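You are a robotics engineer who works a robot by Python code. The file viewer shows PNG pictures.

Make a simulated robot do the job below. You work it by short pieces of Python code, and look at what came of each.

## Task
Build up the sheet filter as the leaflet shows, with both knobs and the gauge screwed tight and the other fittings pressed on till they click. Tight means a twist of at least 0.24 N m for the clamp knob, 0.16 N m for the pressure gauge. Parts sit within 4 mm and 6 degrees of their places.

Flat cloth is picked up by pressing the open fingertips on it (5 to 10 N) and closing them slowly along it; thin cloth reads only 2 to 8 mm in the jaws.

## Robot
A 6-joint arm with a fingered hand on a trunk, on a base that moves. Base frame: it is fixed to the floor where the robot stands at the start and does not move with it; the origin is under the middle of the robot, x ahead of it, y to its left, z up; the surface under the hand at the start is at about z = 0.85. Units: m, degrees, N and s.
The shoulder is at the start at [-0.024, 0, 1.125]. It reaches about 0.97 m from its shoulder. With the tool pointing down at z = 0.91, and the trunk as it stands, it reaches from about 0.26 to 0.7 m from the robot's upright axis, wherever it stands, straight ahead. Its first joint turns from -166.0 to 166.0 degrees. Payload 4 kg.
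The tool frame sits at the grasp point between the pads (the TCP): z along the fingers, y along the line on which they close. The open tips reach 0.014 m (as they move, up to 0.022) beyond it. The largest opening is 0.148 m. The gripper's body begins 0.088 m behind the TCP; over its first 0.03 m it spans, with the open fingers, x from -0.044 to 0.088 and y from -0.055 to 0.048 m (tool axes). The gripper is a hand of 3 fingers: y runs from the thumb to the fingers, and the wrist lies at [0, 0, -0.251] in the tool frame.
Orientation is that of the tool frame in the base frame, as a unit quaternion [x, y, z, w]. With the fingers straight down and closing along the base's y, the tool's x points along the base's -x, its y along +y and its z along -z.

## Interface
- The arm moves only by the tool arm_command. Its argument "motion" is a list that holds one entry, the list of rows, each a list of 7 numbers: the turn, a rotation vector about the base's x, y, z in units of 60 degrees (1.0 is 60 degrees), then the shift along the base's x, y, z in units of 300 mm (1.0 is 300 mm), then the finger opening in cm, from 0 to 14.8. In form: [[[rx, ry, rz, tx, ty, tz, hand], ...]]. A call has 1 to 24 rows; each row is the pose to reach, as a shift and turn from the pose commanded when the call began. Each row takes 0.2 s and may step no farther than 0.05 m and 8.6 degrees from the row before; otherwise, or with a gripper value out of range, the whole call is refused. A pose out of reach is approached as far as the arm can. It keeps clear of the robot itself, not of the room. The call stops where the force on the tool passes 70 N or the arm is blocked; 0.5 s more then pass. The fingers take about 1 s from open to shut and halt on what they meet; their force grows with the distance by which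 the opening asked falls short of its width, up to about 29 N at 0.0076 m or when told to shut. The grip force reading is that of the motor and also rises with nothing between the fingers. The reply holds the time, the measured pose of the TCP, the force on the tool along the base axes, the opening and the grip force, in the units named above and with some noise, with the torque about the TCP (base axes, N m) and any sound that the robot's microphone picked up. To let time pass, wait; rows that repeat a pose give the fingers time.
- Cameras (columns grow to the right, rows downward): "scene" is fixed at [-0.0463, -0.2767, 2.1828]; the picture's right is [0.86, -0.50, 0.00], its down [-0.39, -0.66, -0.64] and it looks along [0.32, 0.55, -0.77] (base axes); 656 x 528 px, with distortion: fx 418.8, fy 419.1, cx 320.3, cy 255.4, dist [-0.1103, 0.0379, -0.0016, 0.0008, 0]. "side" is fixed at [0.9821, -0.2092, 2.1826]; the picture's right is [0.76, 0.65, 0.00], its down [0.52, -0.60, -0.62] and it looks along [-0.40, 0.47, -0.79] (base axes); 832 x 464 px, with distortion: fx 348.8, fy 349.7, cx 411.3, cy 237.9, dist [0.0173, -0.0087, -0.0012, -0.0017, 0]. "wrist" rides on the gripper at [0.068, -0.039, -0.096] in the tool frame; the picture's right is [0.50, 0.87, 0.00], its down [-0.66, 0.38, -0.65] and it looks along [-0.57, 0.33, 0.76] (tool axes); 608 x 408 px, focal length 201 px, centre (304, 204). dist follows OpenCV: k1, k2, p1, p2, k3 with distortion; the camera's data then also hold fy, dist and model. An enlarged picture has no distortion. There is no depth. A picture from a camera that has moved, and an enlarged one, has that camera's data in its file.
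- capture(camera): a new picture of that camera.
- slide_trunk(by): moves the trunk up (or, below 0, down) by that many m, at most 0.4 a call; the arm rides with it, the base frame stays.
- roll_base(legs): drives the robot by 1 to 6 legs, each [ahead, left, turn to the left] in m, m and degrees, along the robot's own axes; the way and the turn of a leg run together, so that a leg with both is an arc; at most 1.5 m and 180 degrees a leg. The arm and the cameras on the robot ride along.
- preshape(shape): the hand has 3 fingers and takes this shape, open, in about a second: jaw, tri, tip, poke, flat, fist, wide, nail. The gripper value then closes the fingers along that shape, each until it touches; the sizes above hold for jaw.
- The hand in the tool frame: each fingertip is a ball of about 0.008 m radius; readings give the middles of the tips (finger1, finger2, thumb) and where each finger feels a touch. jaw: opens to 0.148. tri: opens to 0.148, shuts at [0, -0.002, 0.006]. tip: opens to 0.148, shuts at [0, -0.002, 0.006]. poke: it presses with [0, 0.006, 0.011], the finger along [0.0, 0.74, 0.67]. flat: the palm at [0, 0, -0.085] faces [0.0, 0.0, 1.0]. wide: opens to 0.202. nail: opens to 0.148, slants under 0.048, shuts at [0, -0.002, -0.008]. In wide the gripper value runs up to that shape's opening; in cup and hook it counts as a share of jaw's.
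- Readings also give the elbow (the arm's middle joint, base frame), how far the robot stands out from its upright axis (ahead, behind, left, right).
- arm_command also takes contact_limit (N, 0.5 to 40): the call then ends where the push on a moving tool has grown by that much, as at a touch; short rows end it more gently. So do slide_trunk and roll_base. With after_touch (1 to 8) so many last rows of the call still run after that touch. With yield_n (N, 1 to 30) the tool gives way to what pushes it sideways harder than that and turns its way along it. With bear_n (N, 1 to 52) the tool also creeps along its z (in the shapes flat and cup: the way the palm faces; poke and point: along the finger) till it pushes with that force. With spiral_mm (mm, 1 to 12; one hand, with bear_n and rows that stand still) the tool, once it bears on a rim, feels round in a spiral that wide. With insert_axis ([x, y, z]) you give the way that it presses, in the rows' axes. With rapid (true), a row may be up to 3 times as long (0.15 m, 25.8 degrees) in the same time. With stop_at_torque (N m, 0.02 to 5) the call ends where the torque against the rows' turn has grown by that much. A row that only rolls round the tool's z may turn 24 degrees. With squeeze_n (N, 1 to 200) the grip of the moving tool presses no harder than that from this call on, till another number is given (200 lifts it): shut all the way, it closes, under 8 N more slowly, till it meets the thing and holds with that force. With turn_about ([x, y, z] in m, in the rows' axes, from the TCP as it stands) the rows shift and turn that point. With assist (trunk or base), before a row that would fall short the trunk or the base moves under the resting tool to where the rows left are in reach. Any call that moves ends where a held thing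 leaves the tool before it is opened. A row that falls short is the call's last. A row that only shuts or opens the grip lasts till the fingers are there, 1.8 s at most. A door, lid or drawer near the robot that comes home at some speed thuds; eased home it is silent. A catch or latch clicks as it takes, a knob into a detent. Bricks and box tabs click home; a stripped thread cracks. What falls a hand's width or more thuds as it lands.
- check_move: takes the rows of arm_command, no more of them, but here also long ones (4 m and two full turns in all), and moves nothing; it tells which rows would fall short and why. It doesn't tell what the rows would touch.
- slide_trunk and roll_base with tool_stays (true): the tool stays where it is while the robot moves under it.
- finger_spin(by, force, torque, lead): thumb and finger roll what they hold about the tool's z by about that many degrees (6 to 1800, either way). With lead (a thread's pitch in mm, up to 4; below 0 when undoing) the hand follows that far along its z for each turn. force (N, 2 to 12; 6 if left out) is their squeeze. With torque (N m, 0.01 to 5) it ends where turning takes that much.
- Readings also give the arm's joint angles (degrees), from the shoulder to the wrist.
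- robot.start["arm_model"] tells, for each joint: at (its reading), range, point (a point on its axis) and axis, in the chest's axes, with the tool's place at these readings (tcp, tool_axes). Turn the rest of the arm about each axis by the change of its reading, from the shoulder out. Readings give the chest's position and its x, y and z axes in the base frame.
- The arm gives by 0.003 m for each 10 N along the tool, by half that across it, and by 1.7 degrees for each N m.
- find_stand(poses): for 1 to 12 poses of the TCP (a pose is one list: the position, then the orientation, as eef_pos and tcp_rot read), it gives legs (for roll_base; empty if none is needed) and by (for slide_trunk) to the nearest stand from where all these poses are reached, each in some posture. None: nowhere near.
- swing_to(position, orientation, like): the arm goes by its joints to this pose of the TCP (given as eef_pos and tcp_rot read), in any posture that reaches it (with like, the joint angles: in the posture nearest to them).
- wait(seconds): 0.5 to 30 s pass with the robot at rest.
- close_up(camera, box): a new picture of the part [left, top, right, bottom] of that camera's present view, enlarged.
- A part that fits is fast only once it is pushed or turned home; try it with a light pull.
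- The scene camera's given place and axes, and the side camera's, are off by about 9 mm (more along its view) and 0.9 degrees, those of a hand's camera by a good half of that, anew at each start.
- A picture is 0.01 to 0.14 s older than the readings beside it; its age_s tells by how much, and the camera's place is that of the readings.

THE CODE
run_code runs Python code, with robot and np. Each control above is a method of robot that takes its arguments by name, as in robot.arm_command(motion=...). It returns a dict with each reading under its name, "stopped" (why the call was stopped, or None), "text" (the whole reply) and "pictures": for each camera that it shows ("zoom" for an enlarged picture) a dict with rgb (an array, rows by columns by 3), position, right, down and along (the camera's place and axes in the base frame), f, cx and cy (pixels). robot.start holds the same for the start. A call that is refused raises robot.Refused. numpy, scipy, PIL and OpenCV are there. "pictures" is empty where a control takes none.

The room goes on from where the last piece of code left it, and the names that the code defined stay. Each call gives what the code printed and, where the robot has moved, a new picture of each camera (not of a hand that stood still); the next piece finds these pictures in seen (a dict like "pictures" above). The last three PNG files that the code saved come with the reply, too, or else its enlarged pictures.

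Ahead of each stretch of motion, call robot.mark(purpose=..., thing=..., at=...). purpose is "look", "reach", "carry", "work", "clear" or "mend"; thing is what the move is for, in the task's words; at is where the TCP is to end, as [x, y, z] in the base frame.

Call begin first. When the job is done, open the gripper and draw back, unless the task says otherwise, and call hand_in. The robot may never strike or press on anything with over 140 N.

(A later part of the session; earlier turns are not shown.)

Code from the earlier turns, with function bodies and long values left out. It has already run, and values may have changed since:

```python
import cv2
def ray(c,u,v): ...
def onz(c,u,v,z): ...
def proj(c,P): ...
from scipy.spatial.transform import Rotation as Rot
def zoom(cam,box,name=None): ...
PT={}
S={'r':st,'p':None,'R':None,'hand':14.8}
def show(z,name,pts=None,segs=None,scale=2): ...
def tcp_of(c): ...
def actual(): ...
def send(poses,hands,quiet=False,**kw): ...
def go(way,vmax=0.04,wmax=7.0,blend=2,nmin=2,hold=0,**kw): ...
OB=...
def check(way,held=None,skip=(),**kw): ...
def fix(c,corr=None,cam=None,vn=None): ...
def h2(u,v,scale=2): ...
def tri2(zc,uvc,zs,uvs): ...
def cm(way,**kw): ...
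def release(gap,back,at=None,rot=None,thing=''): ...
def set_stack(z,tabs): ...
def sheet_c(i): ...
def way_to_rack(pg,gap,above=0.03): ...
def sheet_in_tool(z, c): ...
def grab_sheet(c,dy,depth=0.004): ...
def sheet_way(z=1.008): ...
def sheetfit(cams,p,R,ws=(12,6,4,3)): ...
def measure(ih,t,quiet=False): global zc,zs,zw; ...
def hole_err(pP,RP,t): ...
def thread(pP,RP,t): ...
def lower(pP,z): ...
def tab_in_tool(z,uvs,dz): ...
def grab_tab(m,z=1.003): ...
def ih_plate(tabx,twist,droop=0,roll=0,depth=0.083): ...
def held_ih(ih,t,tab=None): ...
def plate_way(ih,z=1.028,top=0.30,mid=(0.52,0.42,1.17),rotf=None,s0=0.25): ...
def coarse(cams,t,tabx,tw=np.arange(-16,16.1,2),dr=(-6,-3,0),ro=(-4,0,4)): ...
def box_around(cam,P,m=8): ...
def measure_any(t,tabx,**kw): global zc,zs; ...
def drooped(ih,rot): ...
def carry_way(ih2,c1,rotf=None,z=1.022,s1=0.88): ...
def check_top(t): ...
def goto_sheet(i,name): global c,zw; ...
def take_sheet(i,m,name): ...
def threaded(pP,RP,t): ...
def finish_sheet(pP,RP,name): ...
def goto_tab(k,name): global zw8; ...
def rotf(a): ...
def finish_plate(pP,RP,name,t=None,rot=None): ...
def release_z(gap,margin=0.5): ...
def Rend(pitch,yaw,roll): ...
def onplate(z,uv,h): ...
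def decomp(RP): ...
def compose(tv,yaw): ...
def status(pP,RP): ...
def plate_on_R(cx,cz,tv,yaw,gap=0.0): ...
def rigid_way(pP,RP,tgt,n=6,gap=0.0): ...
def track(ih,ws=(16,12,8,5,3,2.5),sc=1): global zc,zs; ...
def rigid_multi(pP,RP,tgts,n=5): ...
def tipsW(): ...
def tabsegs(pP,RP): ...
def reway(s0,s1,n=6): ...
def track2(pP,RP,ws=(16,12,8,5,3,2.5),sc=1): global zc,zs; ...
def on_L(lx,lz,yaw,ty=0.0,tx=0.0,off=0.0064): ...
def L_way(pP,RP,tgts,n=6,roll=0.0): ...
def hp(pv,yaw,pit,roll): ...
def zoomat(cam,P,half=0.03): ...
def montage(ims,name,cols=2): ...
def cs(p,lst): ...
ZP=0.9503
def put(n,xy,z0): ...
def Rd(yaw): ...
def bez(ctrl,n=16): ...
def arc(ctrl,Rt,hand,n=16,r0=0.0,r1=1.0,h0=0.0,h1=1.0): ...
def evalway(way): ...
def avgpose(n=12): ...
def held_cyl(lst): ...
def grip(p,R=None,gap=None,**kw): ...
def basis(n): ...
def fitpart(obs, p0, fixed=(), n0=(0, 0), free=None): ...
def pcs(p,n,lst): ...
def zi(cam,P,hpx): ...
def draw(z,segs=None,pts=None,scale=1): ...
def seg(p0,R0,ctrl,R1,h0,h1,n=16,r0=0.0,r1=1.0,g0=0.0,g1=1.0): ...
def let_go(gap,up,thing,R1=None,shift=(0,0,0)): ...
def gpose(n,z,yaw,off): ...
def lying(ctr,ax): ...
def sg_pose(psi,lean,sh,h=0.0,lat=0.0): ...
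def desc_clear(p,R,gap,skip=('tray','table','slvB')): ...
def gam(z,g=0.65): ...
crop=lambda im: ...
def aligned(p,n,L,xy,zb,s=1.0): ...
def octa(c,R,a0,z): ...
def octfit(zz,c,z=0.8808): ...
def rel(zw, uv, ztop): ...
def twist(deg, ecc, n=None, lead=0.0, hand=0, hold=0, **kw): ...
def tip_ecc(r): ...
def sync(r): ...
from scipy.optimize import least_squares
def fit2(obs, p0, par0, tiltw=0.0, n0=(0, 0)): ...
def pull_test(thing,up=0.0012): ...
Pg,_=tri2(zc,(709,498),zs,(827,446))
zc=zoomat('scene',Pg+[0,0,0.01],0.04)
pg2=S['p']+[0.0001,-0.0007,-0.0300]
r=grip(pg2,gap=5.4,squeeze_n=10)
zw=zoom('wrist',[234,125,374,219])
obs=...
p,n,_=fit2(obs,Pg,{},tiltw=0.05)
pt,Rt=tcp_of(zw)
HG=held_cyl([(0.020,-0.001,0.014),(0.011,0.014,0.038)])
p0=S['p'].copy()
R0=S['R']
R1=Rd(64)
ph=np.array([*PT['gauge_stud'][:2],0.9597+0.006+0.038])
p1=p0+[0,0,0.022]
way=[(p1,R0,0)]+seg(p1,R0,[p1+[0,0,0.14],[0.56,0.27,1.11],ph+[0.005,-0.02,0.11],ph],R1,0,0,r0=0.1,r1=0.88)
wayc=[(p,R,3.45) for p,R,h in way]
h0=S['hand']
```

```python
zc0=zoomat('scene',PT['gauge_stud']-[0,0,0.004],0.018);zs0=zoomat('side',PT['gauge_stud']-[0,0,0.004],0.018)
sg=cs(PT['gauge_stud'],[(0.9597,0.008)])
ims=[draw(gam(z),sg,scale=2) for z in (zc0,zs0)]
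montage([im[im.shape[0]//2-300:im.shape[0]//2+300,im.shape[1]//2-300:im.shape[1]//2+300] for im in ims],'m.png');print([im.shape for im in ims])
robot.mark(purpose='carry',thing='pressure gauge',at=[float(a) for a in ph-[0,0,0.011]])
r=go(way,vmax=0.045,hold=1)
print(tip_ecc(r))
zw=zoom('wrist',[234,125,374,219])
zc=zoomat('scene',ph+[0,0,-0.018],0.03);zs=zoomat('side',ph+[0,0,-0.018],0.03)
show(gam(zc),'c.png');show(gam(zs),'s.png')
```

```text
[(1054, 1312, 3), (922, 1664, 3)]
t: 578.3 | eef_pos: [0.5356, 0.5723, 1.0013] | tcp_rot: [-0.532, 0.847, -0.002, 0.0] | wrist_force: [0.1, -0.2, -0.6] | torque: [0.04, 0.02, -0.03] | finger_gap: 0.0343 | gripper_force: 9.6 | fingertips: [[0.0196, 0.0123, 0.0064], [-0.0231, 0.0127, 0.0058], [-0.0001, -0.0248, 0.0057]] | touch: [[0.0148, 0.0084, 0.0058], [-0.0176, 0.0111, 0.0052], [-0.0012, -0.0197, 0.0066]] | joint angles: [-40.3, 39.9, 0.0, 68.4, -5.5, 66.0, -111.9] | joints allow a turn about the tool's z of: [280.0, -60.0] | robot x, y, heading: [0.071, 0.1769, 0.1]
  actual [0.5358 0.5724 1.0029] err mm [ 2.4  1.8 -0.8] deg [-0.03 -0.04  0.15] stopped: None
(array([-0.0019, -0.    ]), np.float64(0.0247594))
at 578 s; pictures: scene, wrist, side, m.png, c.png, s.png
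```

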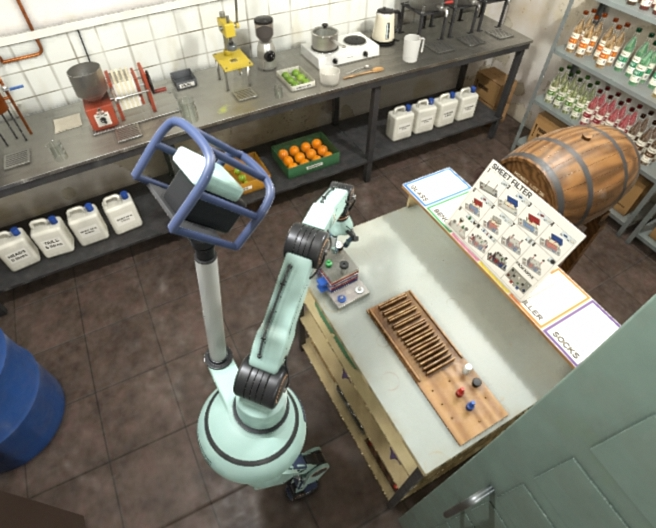

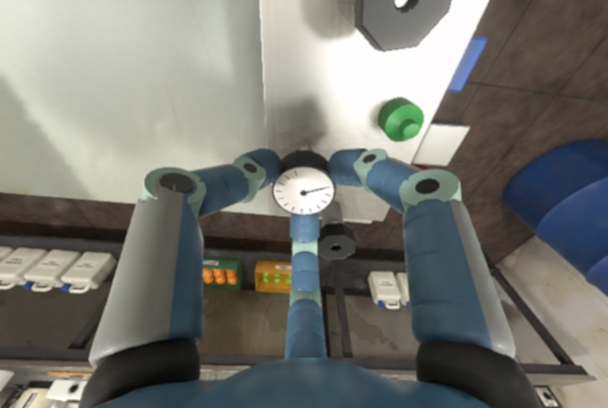

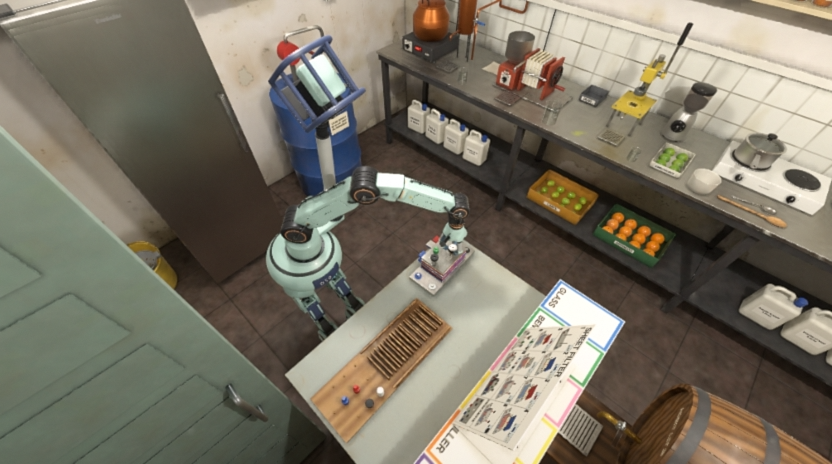

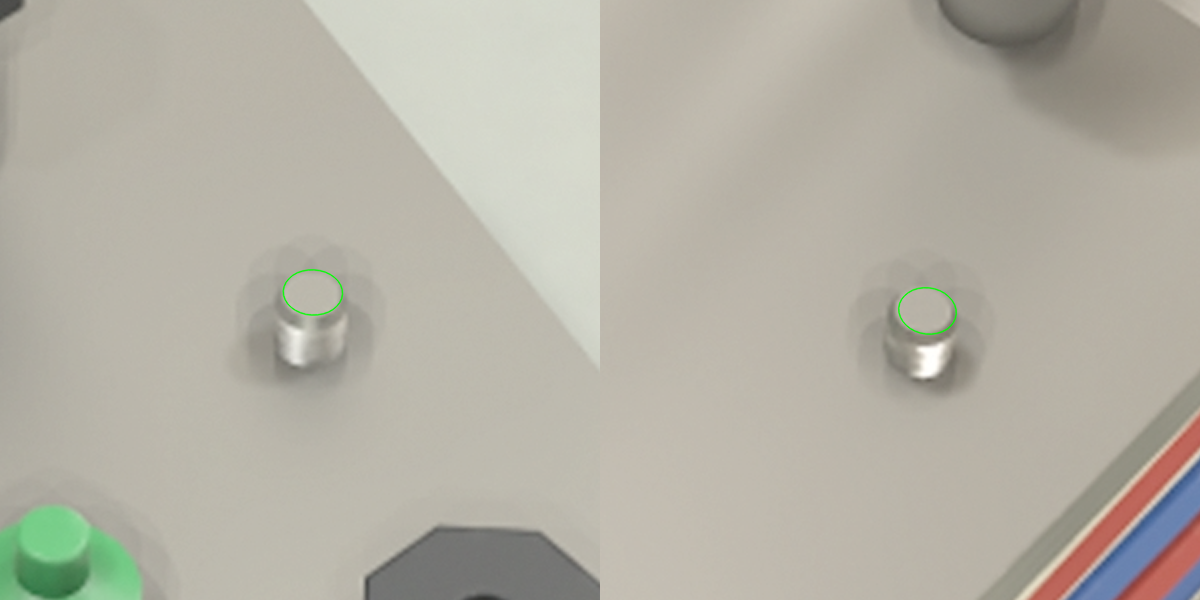

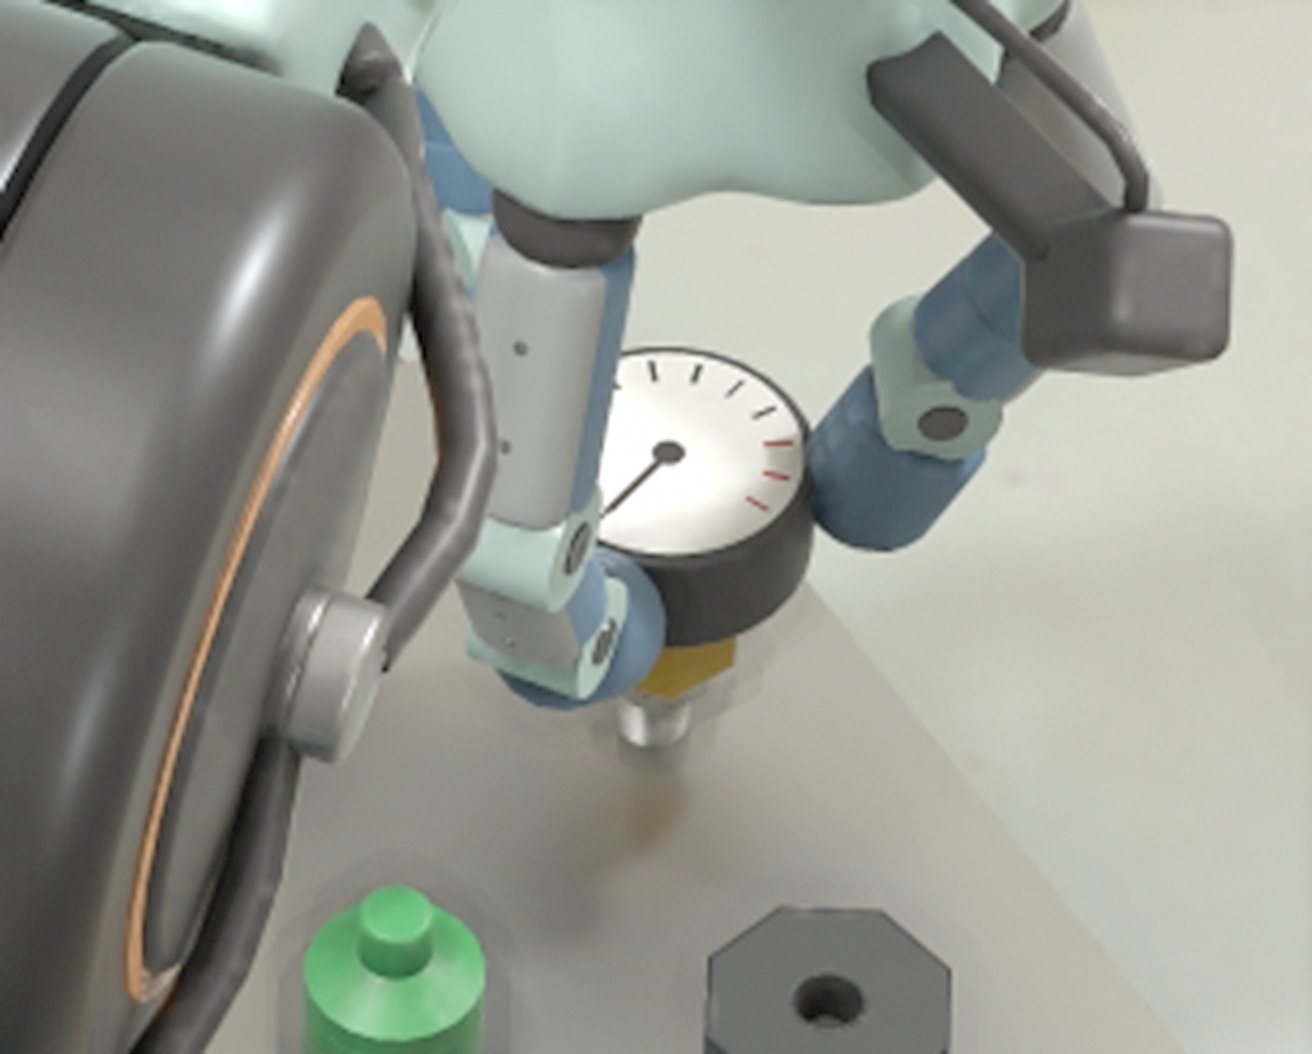

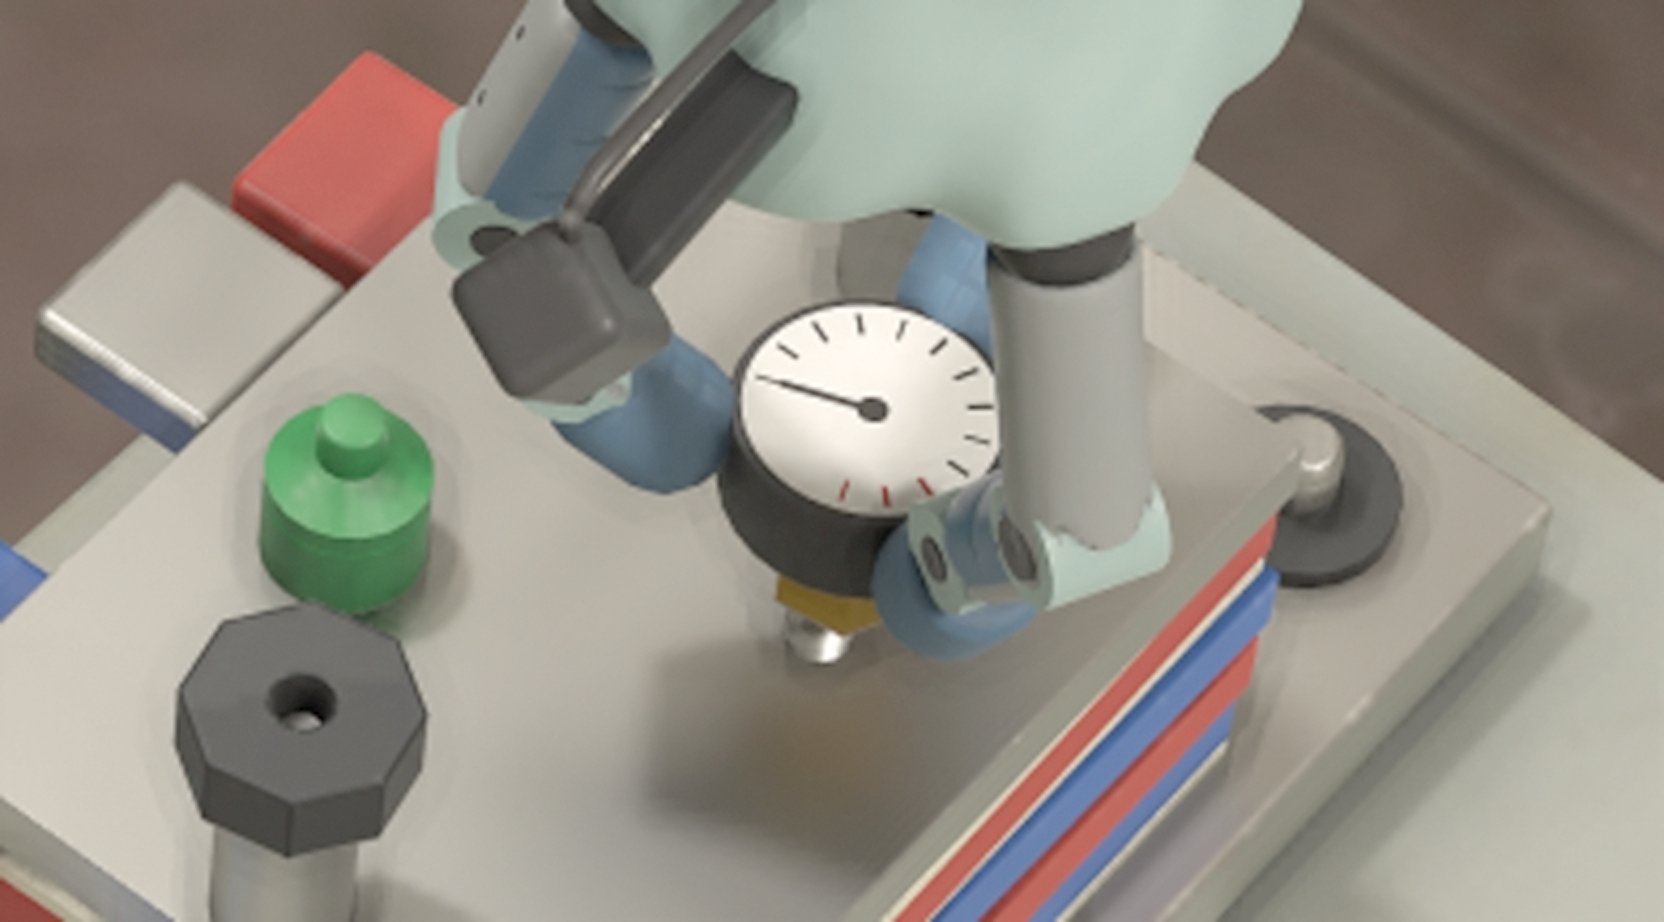

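```python
obs=[(zc,'pt',0,0,[(668,453)]),(zs,'pt',0,0,[(872,409)]),
(zc,'circ',0,0.0179,[(803,455),(670,351),(665,554),(765,380),(760,525)]),(zs,'circ',0,0.0179,[(741,405),(860,303),(880,514),(780,327),(785,483),(960,335)]),
(zc,'circ',0.0148,0.0198,[(680,646),(770,615),(805,570)]),(zs,'circ',0.0148,0.0198,[(718,495),(770,570),(850,597)]),
(zc,'circ','db','rh',[(733,668),(671,700)]),(zs,'circ','db','rh',[(778,600),(843,635)])]
p,n,pr=fit2(obs,ph,dict(db=0.039,rh=0.0115),tiltw=0.002)
print('foot',p-n*pr['db'],'stud',PT['gauge_stud'])
show(zw,'w.png',segs=pcs(p,n,[(0,0.0179)])+cs(PT['gauge_stud'],[(ZP,0.01)]))
show(gam(zc),'c.png',segs=pcs(p,n,[(0,0.0179),(0.0148,0.0198),(pr['db'],pr['rh'])]))
show(gam(zs),'s.png',segs=pcs(p,n,[(0,0.0179),(0.0148,0.0198),(pr['db'],pr['rh'])]))
```

```text
p [0.5348 0.5721 1.0022] tilt deg [-0.1  0.2] {'db': np.float64(37.8), 'rh': np.float64(10.7)} res [ 0.2  0.1 -0.3  0.1 -0.3  0.3 -0.3  0.5 -0.9 -0.3  0.5 -0.2  0.3 -0.3  0.6  1.1  0.6 -0.1  0.2  1.3  1.2  0.2  0.2 -0.1 -0.2 -0.   0.  -0.1 -0. ]
foot [0.5349 0.572  0.9644] stud [0.5334 0.5706 0.9597]
at 578 s; pictures: w.png, c.png, s.png
```

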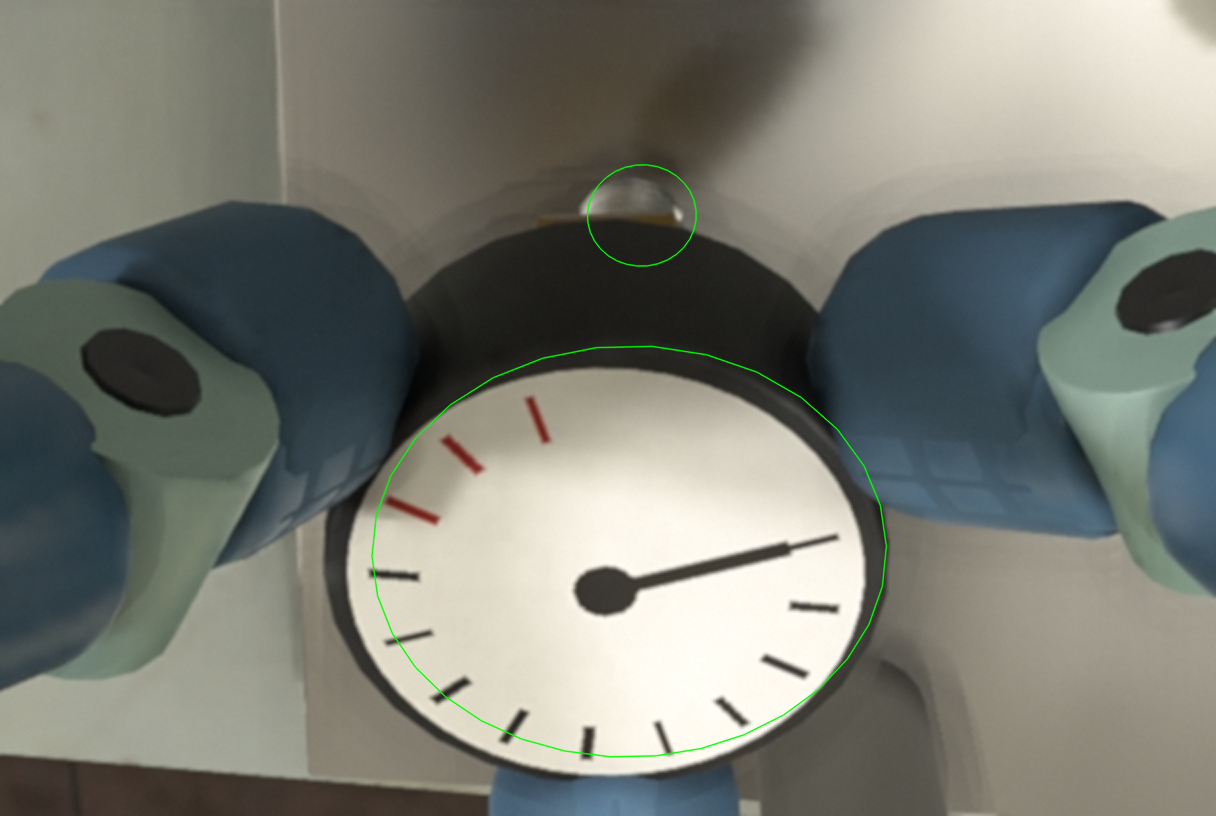

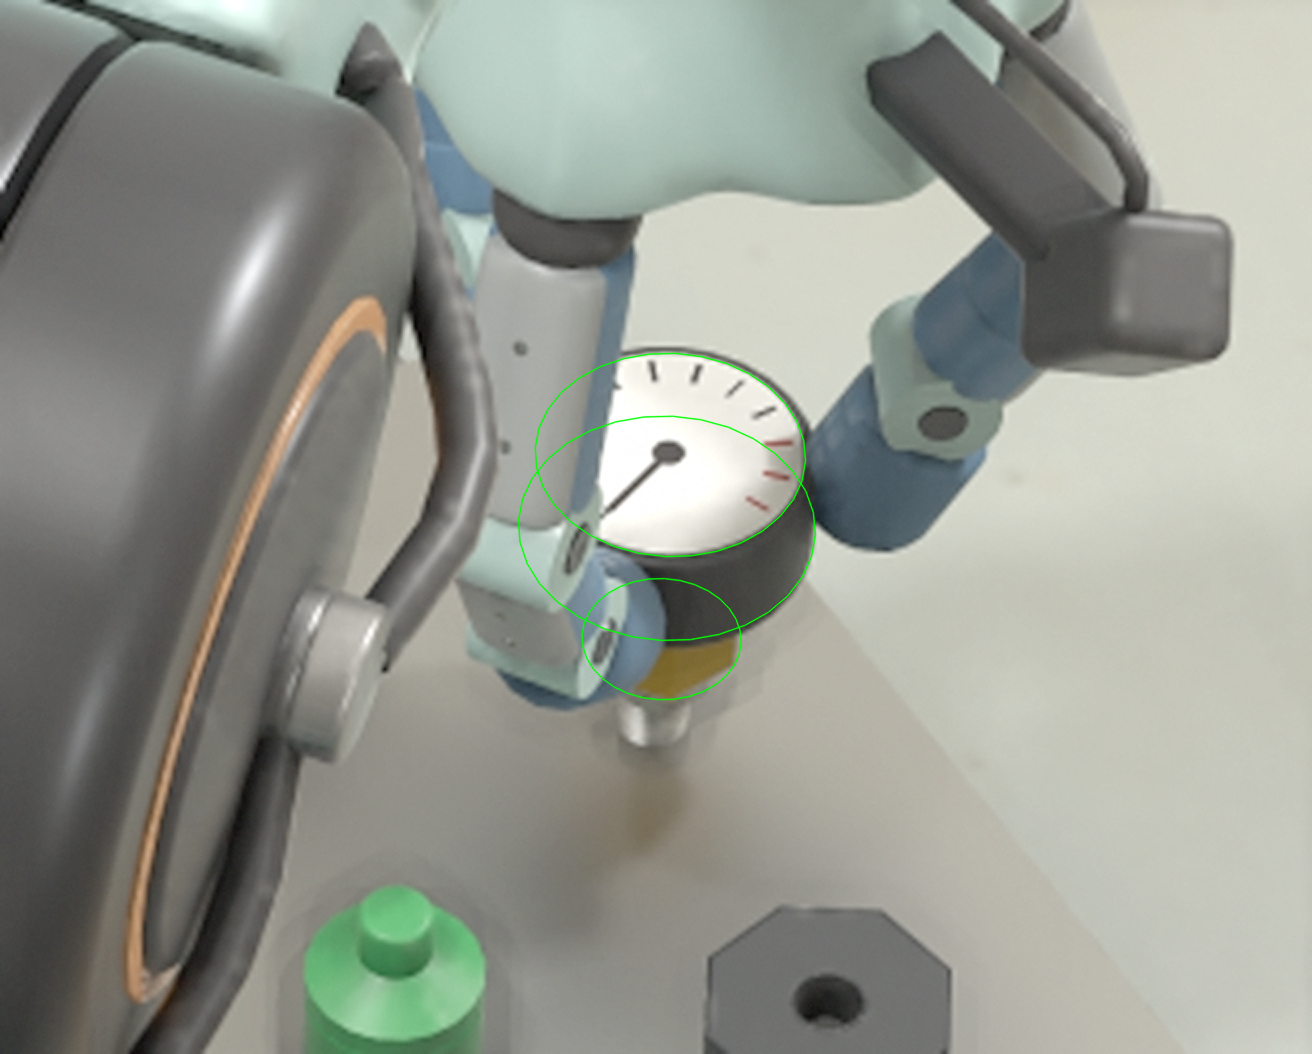

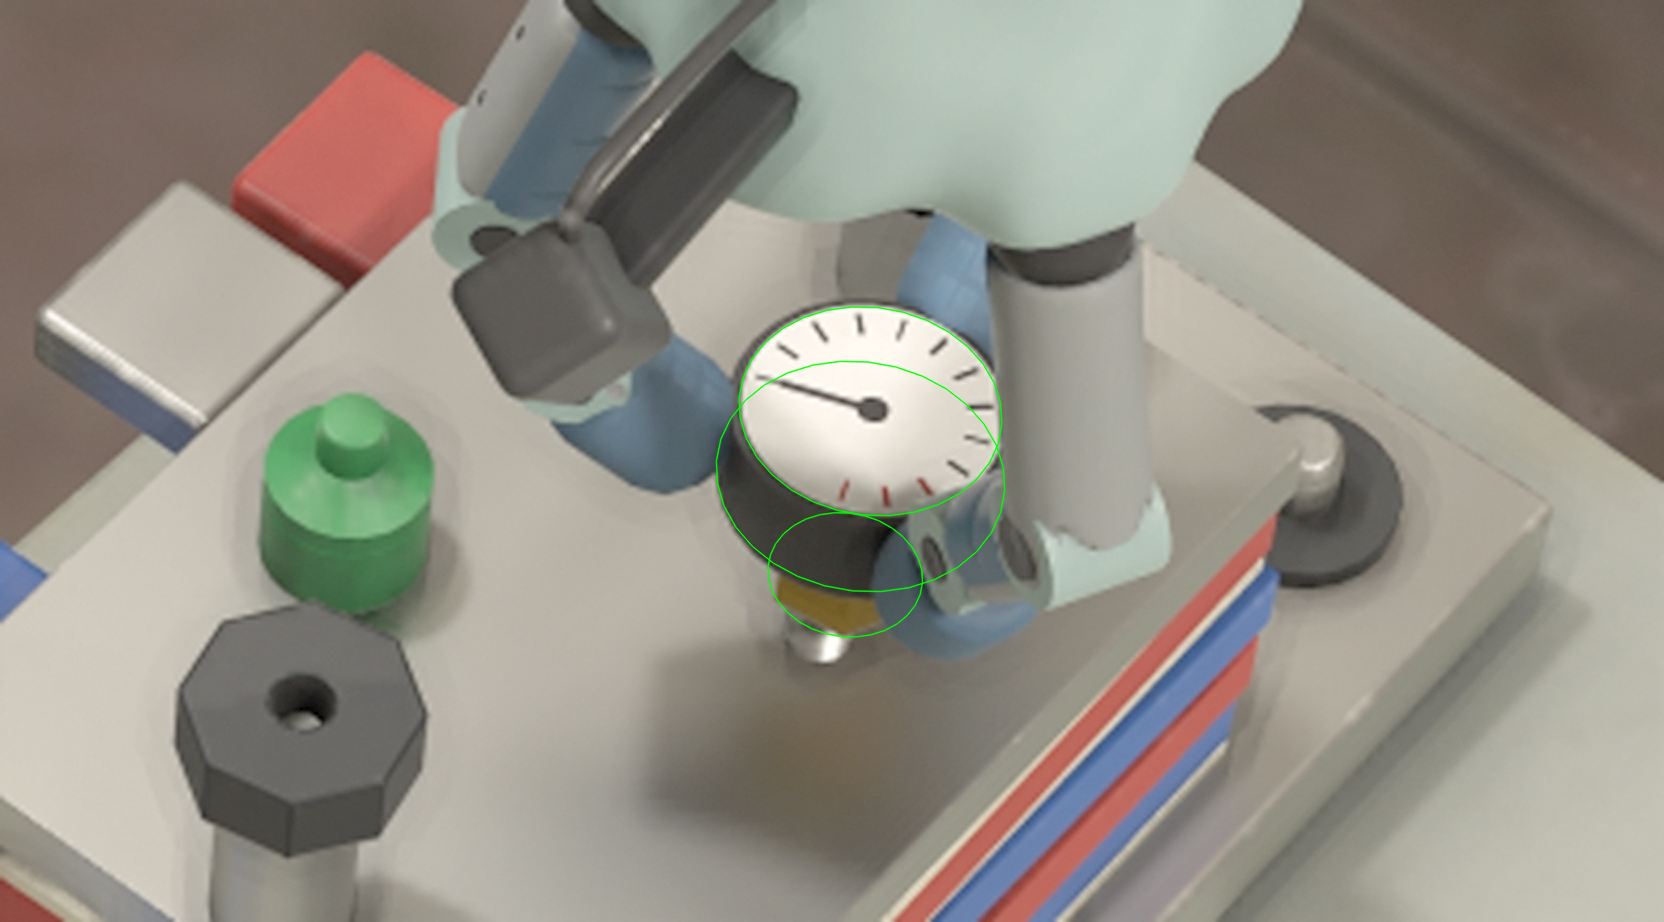

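```python
Pj,e=tri2(zc,(942,423),zs,(932,558));print(Pj,e)
ea=np.array([np.cos(np.radians(334)),np.sin(np.radians(334)),0]);eb=np.array([np.cos(np.radians(244)),np.sin(np.radians(244)),0])
print('distal pin: r',(Pj-p)@ea,'side',(Pj-p)@eb,'z over dial',Pj[2]-p[2])
# outline of the thumb in the scene picture, on its middle plane and on its near face
def onplane(z,uv,q,nn):
    o,d=ray(fix(z),*h2(*uv));return o+d*((q-o)@nn)/(d@nn)
for uv in [(1001,415),(990,440),(965,457),(942,458),(900,450)]:
    X=onplane(zc,uv,Pj,eb);print('face',uv,round((X-p)@ea*1e3,1),round((X[2]-p[2])*1e3,1))
for uv in [(985,455),(975,478),(925,535),(885,551)]:
    X=onplane(zc,uv,p,eb);print('mid',uv,round((X-p)@ea*1e3,1),round((X[2]-p[2])*1e3,1))
pH=S['p'].copy();RH=S['R'];d=np.array([-0.0016,-0.0014,0])
poses=[(pH+d*0.8-[0,0,0.001],RH),(pH+d-[0,0,0.0025],RH)]+[(pH+d-[0,0,z],RH) for z in (0.005,0.008,0.011,0.014)]
z_act0=actual()[0][2]
r=send(poses,[0]*len(poses),contact_limit=2.5)
print('descended',(z_act0-S['pa'][2])*1e3)
zc=zoomat('scene',[*PT['gauge_stud'][:2],0.98],0.03);zs=zoomat('side',[*PT['gauge_stud'][:2],0.98],0.03)
show(gam(zc),'c.png');show(gam(zs),'s.png')
```

```text
[0.5614 0.5482 1.0168] [np.float64(9.57922451059743e-05), np.float64(9.579224510570645e-05)]
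distal pin: r 0.034401140675858234 side 0.009858330627376812 z over dial 0.014572085821643599
face (1001, 415) 42.1 15.7
face (990, 440) 40.9 10.8
face (965, 457) 37.8 7.7
face (942, 458) 34.7 7.7
face (900, 450) 29.1 9.7
mid (985, 455) 42.2 -3.5
mid (975, 478) 41.1 -8.1
mid (925, 535) 35.0 -19.2
mid (885, 551) 29.7 -22.1
t: 580.1 | eef_pos: [0.5344, 0.5706, 0.9916] | tcp_rot: [-0.531, 0.848, 0.0, -0.001] | wrist_force: [-0.6, -3.3, -0.6] | torque: [0.0, 0.0, -0.01] | finger_gap: 0.0343 | gripper_force: 10.2 | fingertips: [[0.0196, 0.0123, 0.0064], [-0.0231, 0.0127, 0.0058], [-0.0001, -0.0248, 0.0057]] | touch: [[0.0148, 0.0093, 0.0064], [-0.0174, 0.0099, 0.0062], [-0.0015, -0.0199, 0.0066]] | joint angles: [-40.2, 40.1, 0.0, 69.7, -5.5, 64.5, -111.7] | joints allow a turn about the tool's z of: [280.0, -60.0] | robot x, y, heading: [0.0709, 0.1769, 0.1] | stopped in row 6: the force on the tool changed by as much as was asked; the commanded pose now lies on the row's line, as far along as the tool got
  actual [0.5323 0.5699 0.9929] err mm [0.5 0.7 3.2] deg [ 0.   -0.03  0.06] stopped: stopped in row 6: the force on the tool changed by as much as was asked; the commanded pose now lies on the row's line, as far along as the tool got
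descended 9.951806984218049
at 580 s; pictures: scene, wrist, side, c.png, s.png
```

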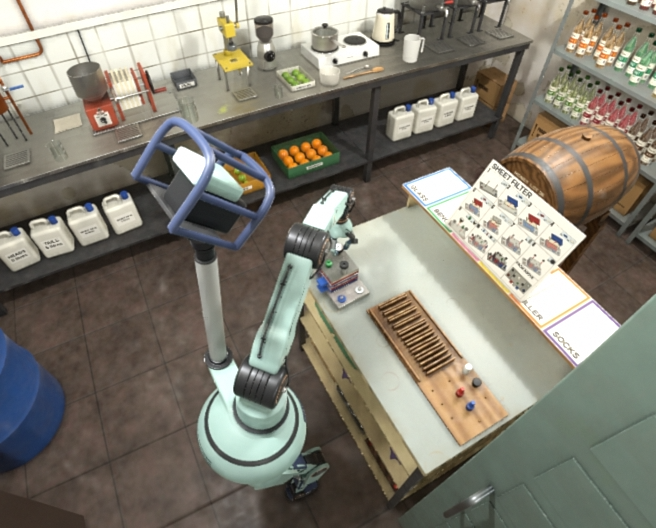

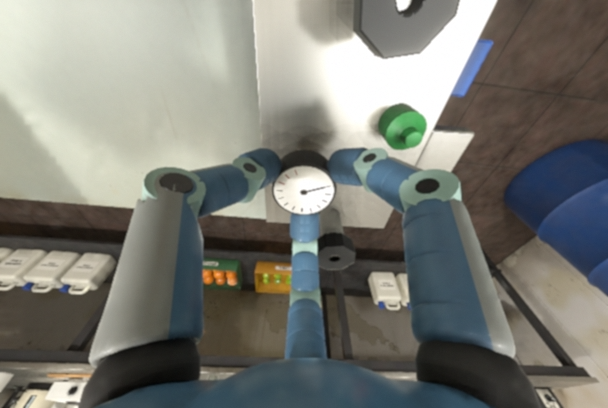

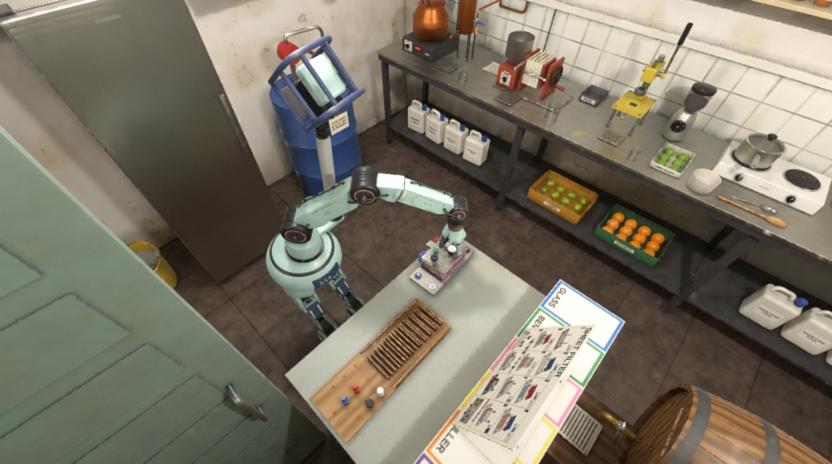

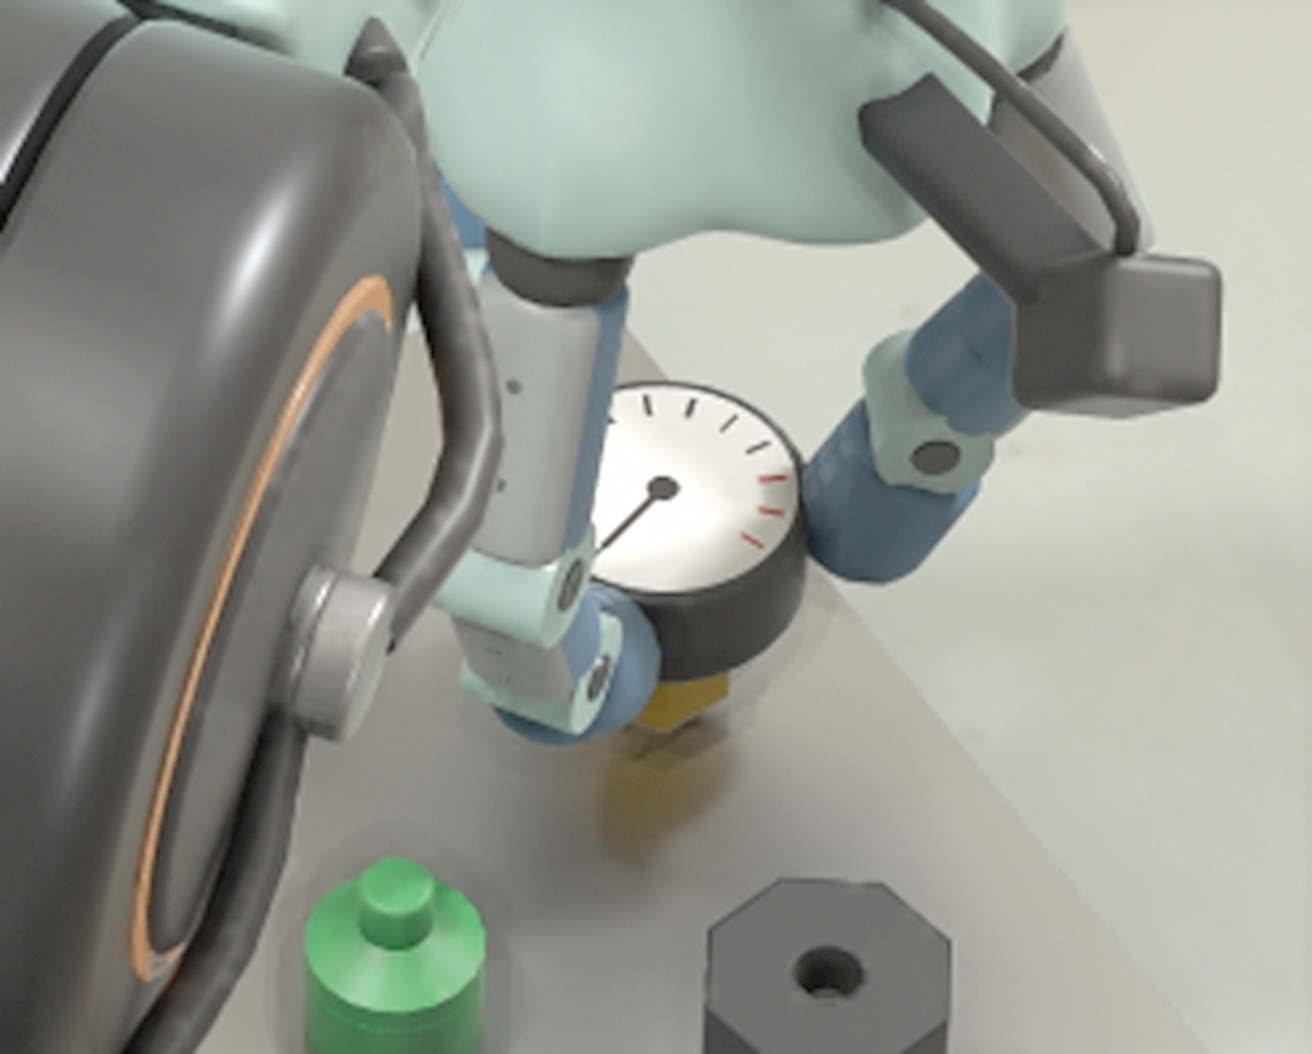

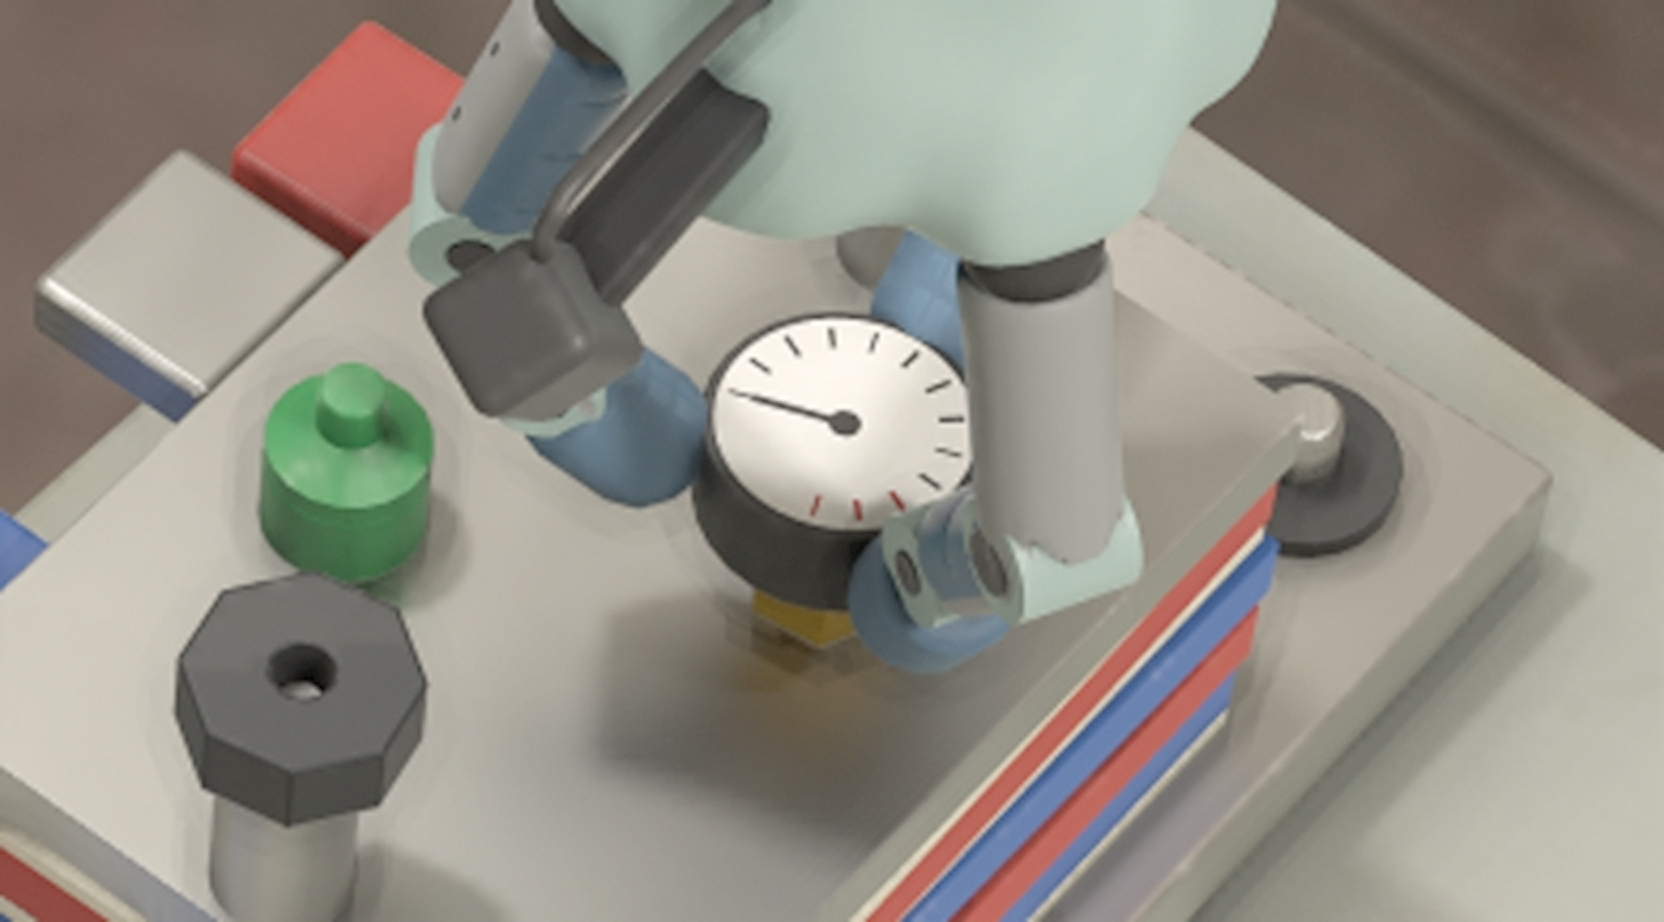

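```python
def dial_w(zw=None,name=None):
    # dial face in the hand camera: fit the white disc, give its middle in the tool frame and the needle's angle in the base frame
    zw=zw or zoom('wrist',[234,125,374,219])
    g=cv2.cvtColor(zw['rgb'],cv2.COLOR_RGB2GRAY).astype(float);g=cv2.GaussianBlur(g,(0,0),0.8)
    pt,Rt=tcp_of(zw);c=fix(zw)
    uv0=proj(c,pt)[0];x0,y0=int(uv0[0]),int(uv0[1])
    sub=g[y0-25:y0+25,x0-25:x0+25];sb=cv2.blur(g,(13,11))[y0-25:y0+25,x0-25:x0+25];j=np.unravel_index(sb.argmin(),sb.shape);cx,cy=x0-25+j[1],y0-25+j[0]
    from scipy.ndimage import map_coordinates
    pts=[]
    for a in np.radians(np.arange(0,360,7.5)):
        rs=np.arange(80,150,0.25);v=map_coordinates(g,[cy+rs*np.sin(a),cx+rs*np.cos(a)],order=1)
        rr_=np.where(v>0.5*np.median(v[:30])+15)[0]
        # outermost bright-to-dark step that leads into the dark rim
        dv=np.convolve(v,np.r_[np.ones(6),-np.ones(6)]/6,'same');dv[:8]=0;dv[-8:]=0
        e=np.array([-np.sin(a)*0,0]);exp=1/np.sqrt((np.cos(a)/129)**2+(np.sin(a)/(112 if np.sin(a)<0 else 92))**2)
        w=np.abs(rs-exp)<7
        k=np.argmin(np.where(w,dv,0));pts.append((cx+rs[k]*np.cos(a),cy+rs[k]*np.sin(a)))
    pts=np.array(pts)
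    def res(x):
        return np.array([np.linalg.norm((onz(c,u,v,x[2])-x)[:2])-0.0179 for u,v in pts])*1e3
    s=least_squares(res,pt,x_scale=1e-3,loss='soft_l1',f_scale=0.1);P=s.x
    an=np.radians(np.arange(0,360,1.0));val=np.zeros(360)
    for rr in (0.004,0.006,0.008,0.010):
        uv=proj(c,P+np.c_[rr*np.cos(an),rr*np.sin(an),0*an]);val+=map_coordinates(g,[uv[:,1],uv[:,0]],order=1)
    if name: show(zw,name,segs=pcs(P,np.array([0,0,1.]),[(0,0.0179)]))
    print('dial-TCP (base) mm',((P-pt)*1e3).round(1),'tool',(Rt.inv().apply(P-pt)*1e3).round(1),'needle',val.argmin(),'rms',np.median(np.abs(s.fun)).round(2))
    return P-pt,int(val.argmin())
e_,nd=dial_w(name='w.png')
Pd,_=tri2(zc,(662,488),zs,(844,423));print(Pd)
```

```text
dial-TCP (base) mm [ 0.6 -0.   0.9] tool [-0.2 -0.5 -0.9] needle 202 rms 0.03
[0.5329 0.5703 0.9924]
at 580 s; pictures: w.png
```

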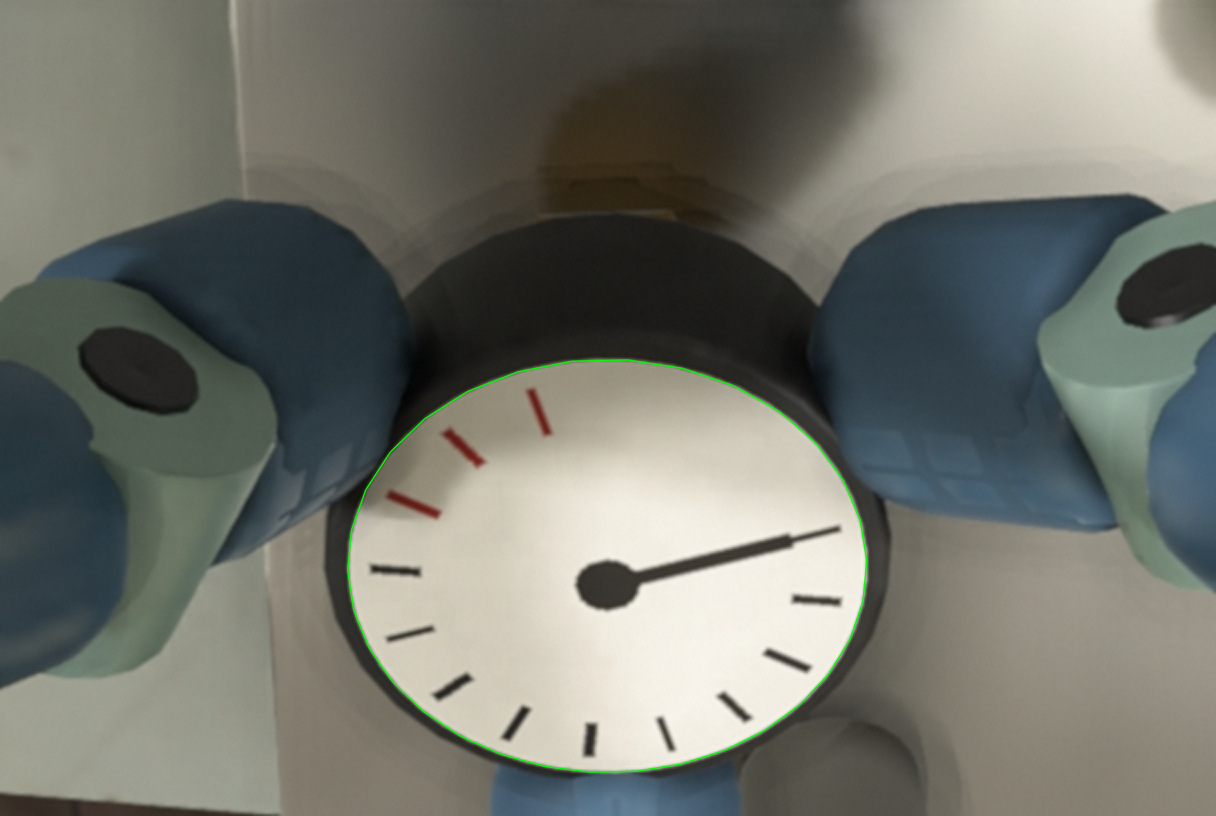

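```python
def roll_poses(deg,step=18,shift=(0,0,0),p0=None,R0=None):
    p0=S['p'].copy() if p0 is None else p0;R0=S['R'] if R0 is None else R0
    s=np.sign(deg);n=int(np.ceil((abs(deg)-14)/step));st=np.r_[7,np.full(n,(abs(deg)-14)/n),7]
    return [(p0+np.array(shift),Rot.from_rotvec(R0.apply([0,0,1])*np.radians(s*a))*R0) for a in np.cumsum(st)]
robot.mark(purpose='work',thing='pressure gauge',at=[float(a) for a in S['p']-[0,0,0.001]])
poses=roll_poses(255,13,(0,-0.0004,0))
r=send(poses,[0]*len(poses),bear_n=2.5,stop_at_torque=0.12)
e_,nd=dial_w(name='w.png')
zc=zoomat('scene',[*PT['gauge_stud'][:2],0.98],0.03);zs=zoomat('side',[*PT['gauge_stud'][:2],0.98],0.03)
show(gam(zc),'c.png');show(gam(zs),'s.png')
```

```text
t: 584.8 | eef_pos: [0.5361, 0.5721, 0.9926] | tcp_rot: [0.995, -0.099, 0.002, -0.002] | wrist_force: [5.5, 1.3, 0.9] | torque: [0.02, 0.01, 0.04] | finger_gap: 0.0345 | gripper_force: 9.8 | fingertips: [[0.0196, 0.0123, 0.0064], [-0.023, 0.0121, 0.0048], [-0.0001, -0.0248, 0.0057]] | touch: [[0.015, 0.0093, 0.0056], [-0.0172, 0.0093, 0.0054], [-0.0015, -0.02, 0.0054]] | joint angles: [-40.1, 40.1, 0.0, 69.8, -5.4, 64.0, 143.5] | joints allow a turn about the tool's z of: [30.0, -310.0] | robot x, y, heading: [0.071, 0.1769, 0.1]
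  actual [0.5356 0.5699 0.9904] err mm [ 3.3  0.4 -2.5] deg [ 0.22 -0.21 -0.31] stopped: None
dial-TCP (base) mm [0.  0.6 1.1] tool [-0.1 -0.6 -1.1] needle 306 rms 0.04
at 585 s; pictures: scene, wrist, side, w.png, c.png, s.png
```

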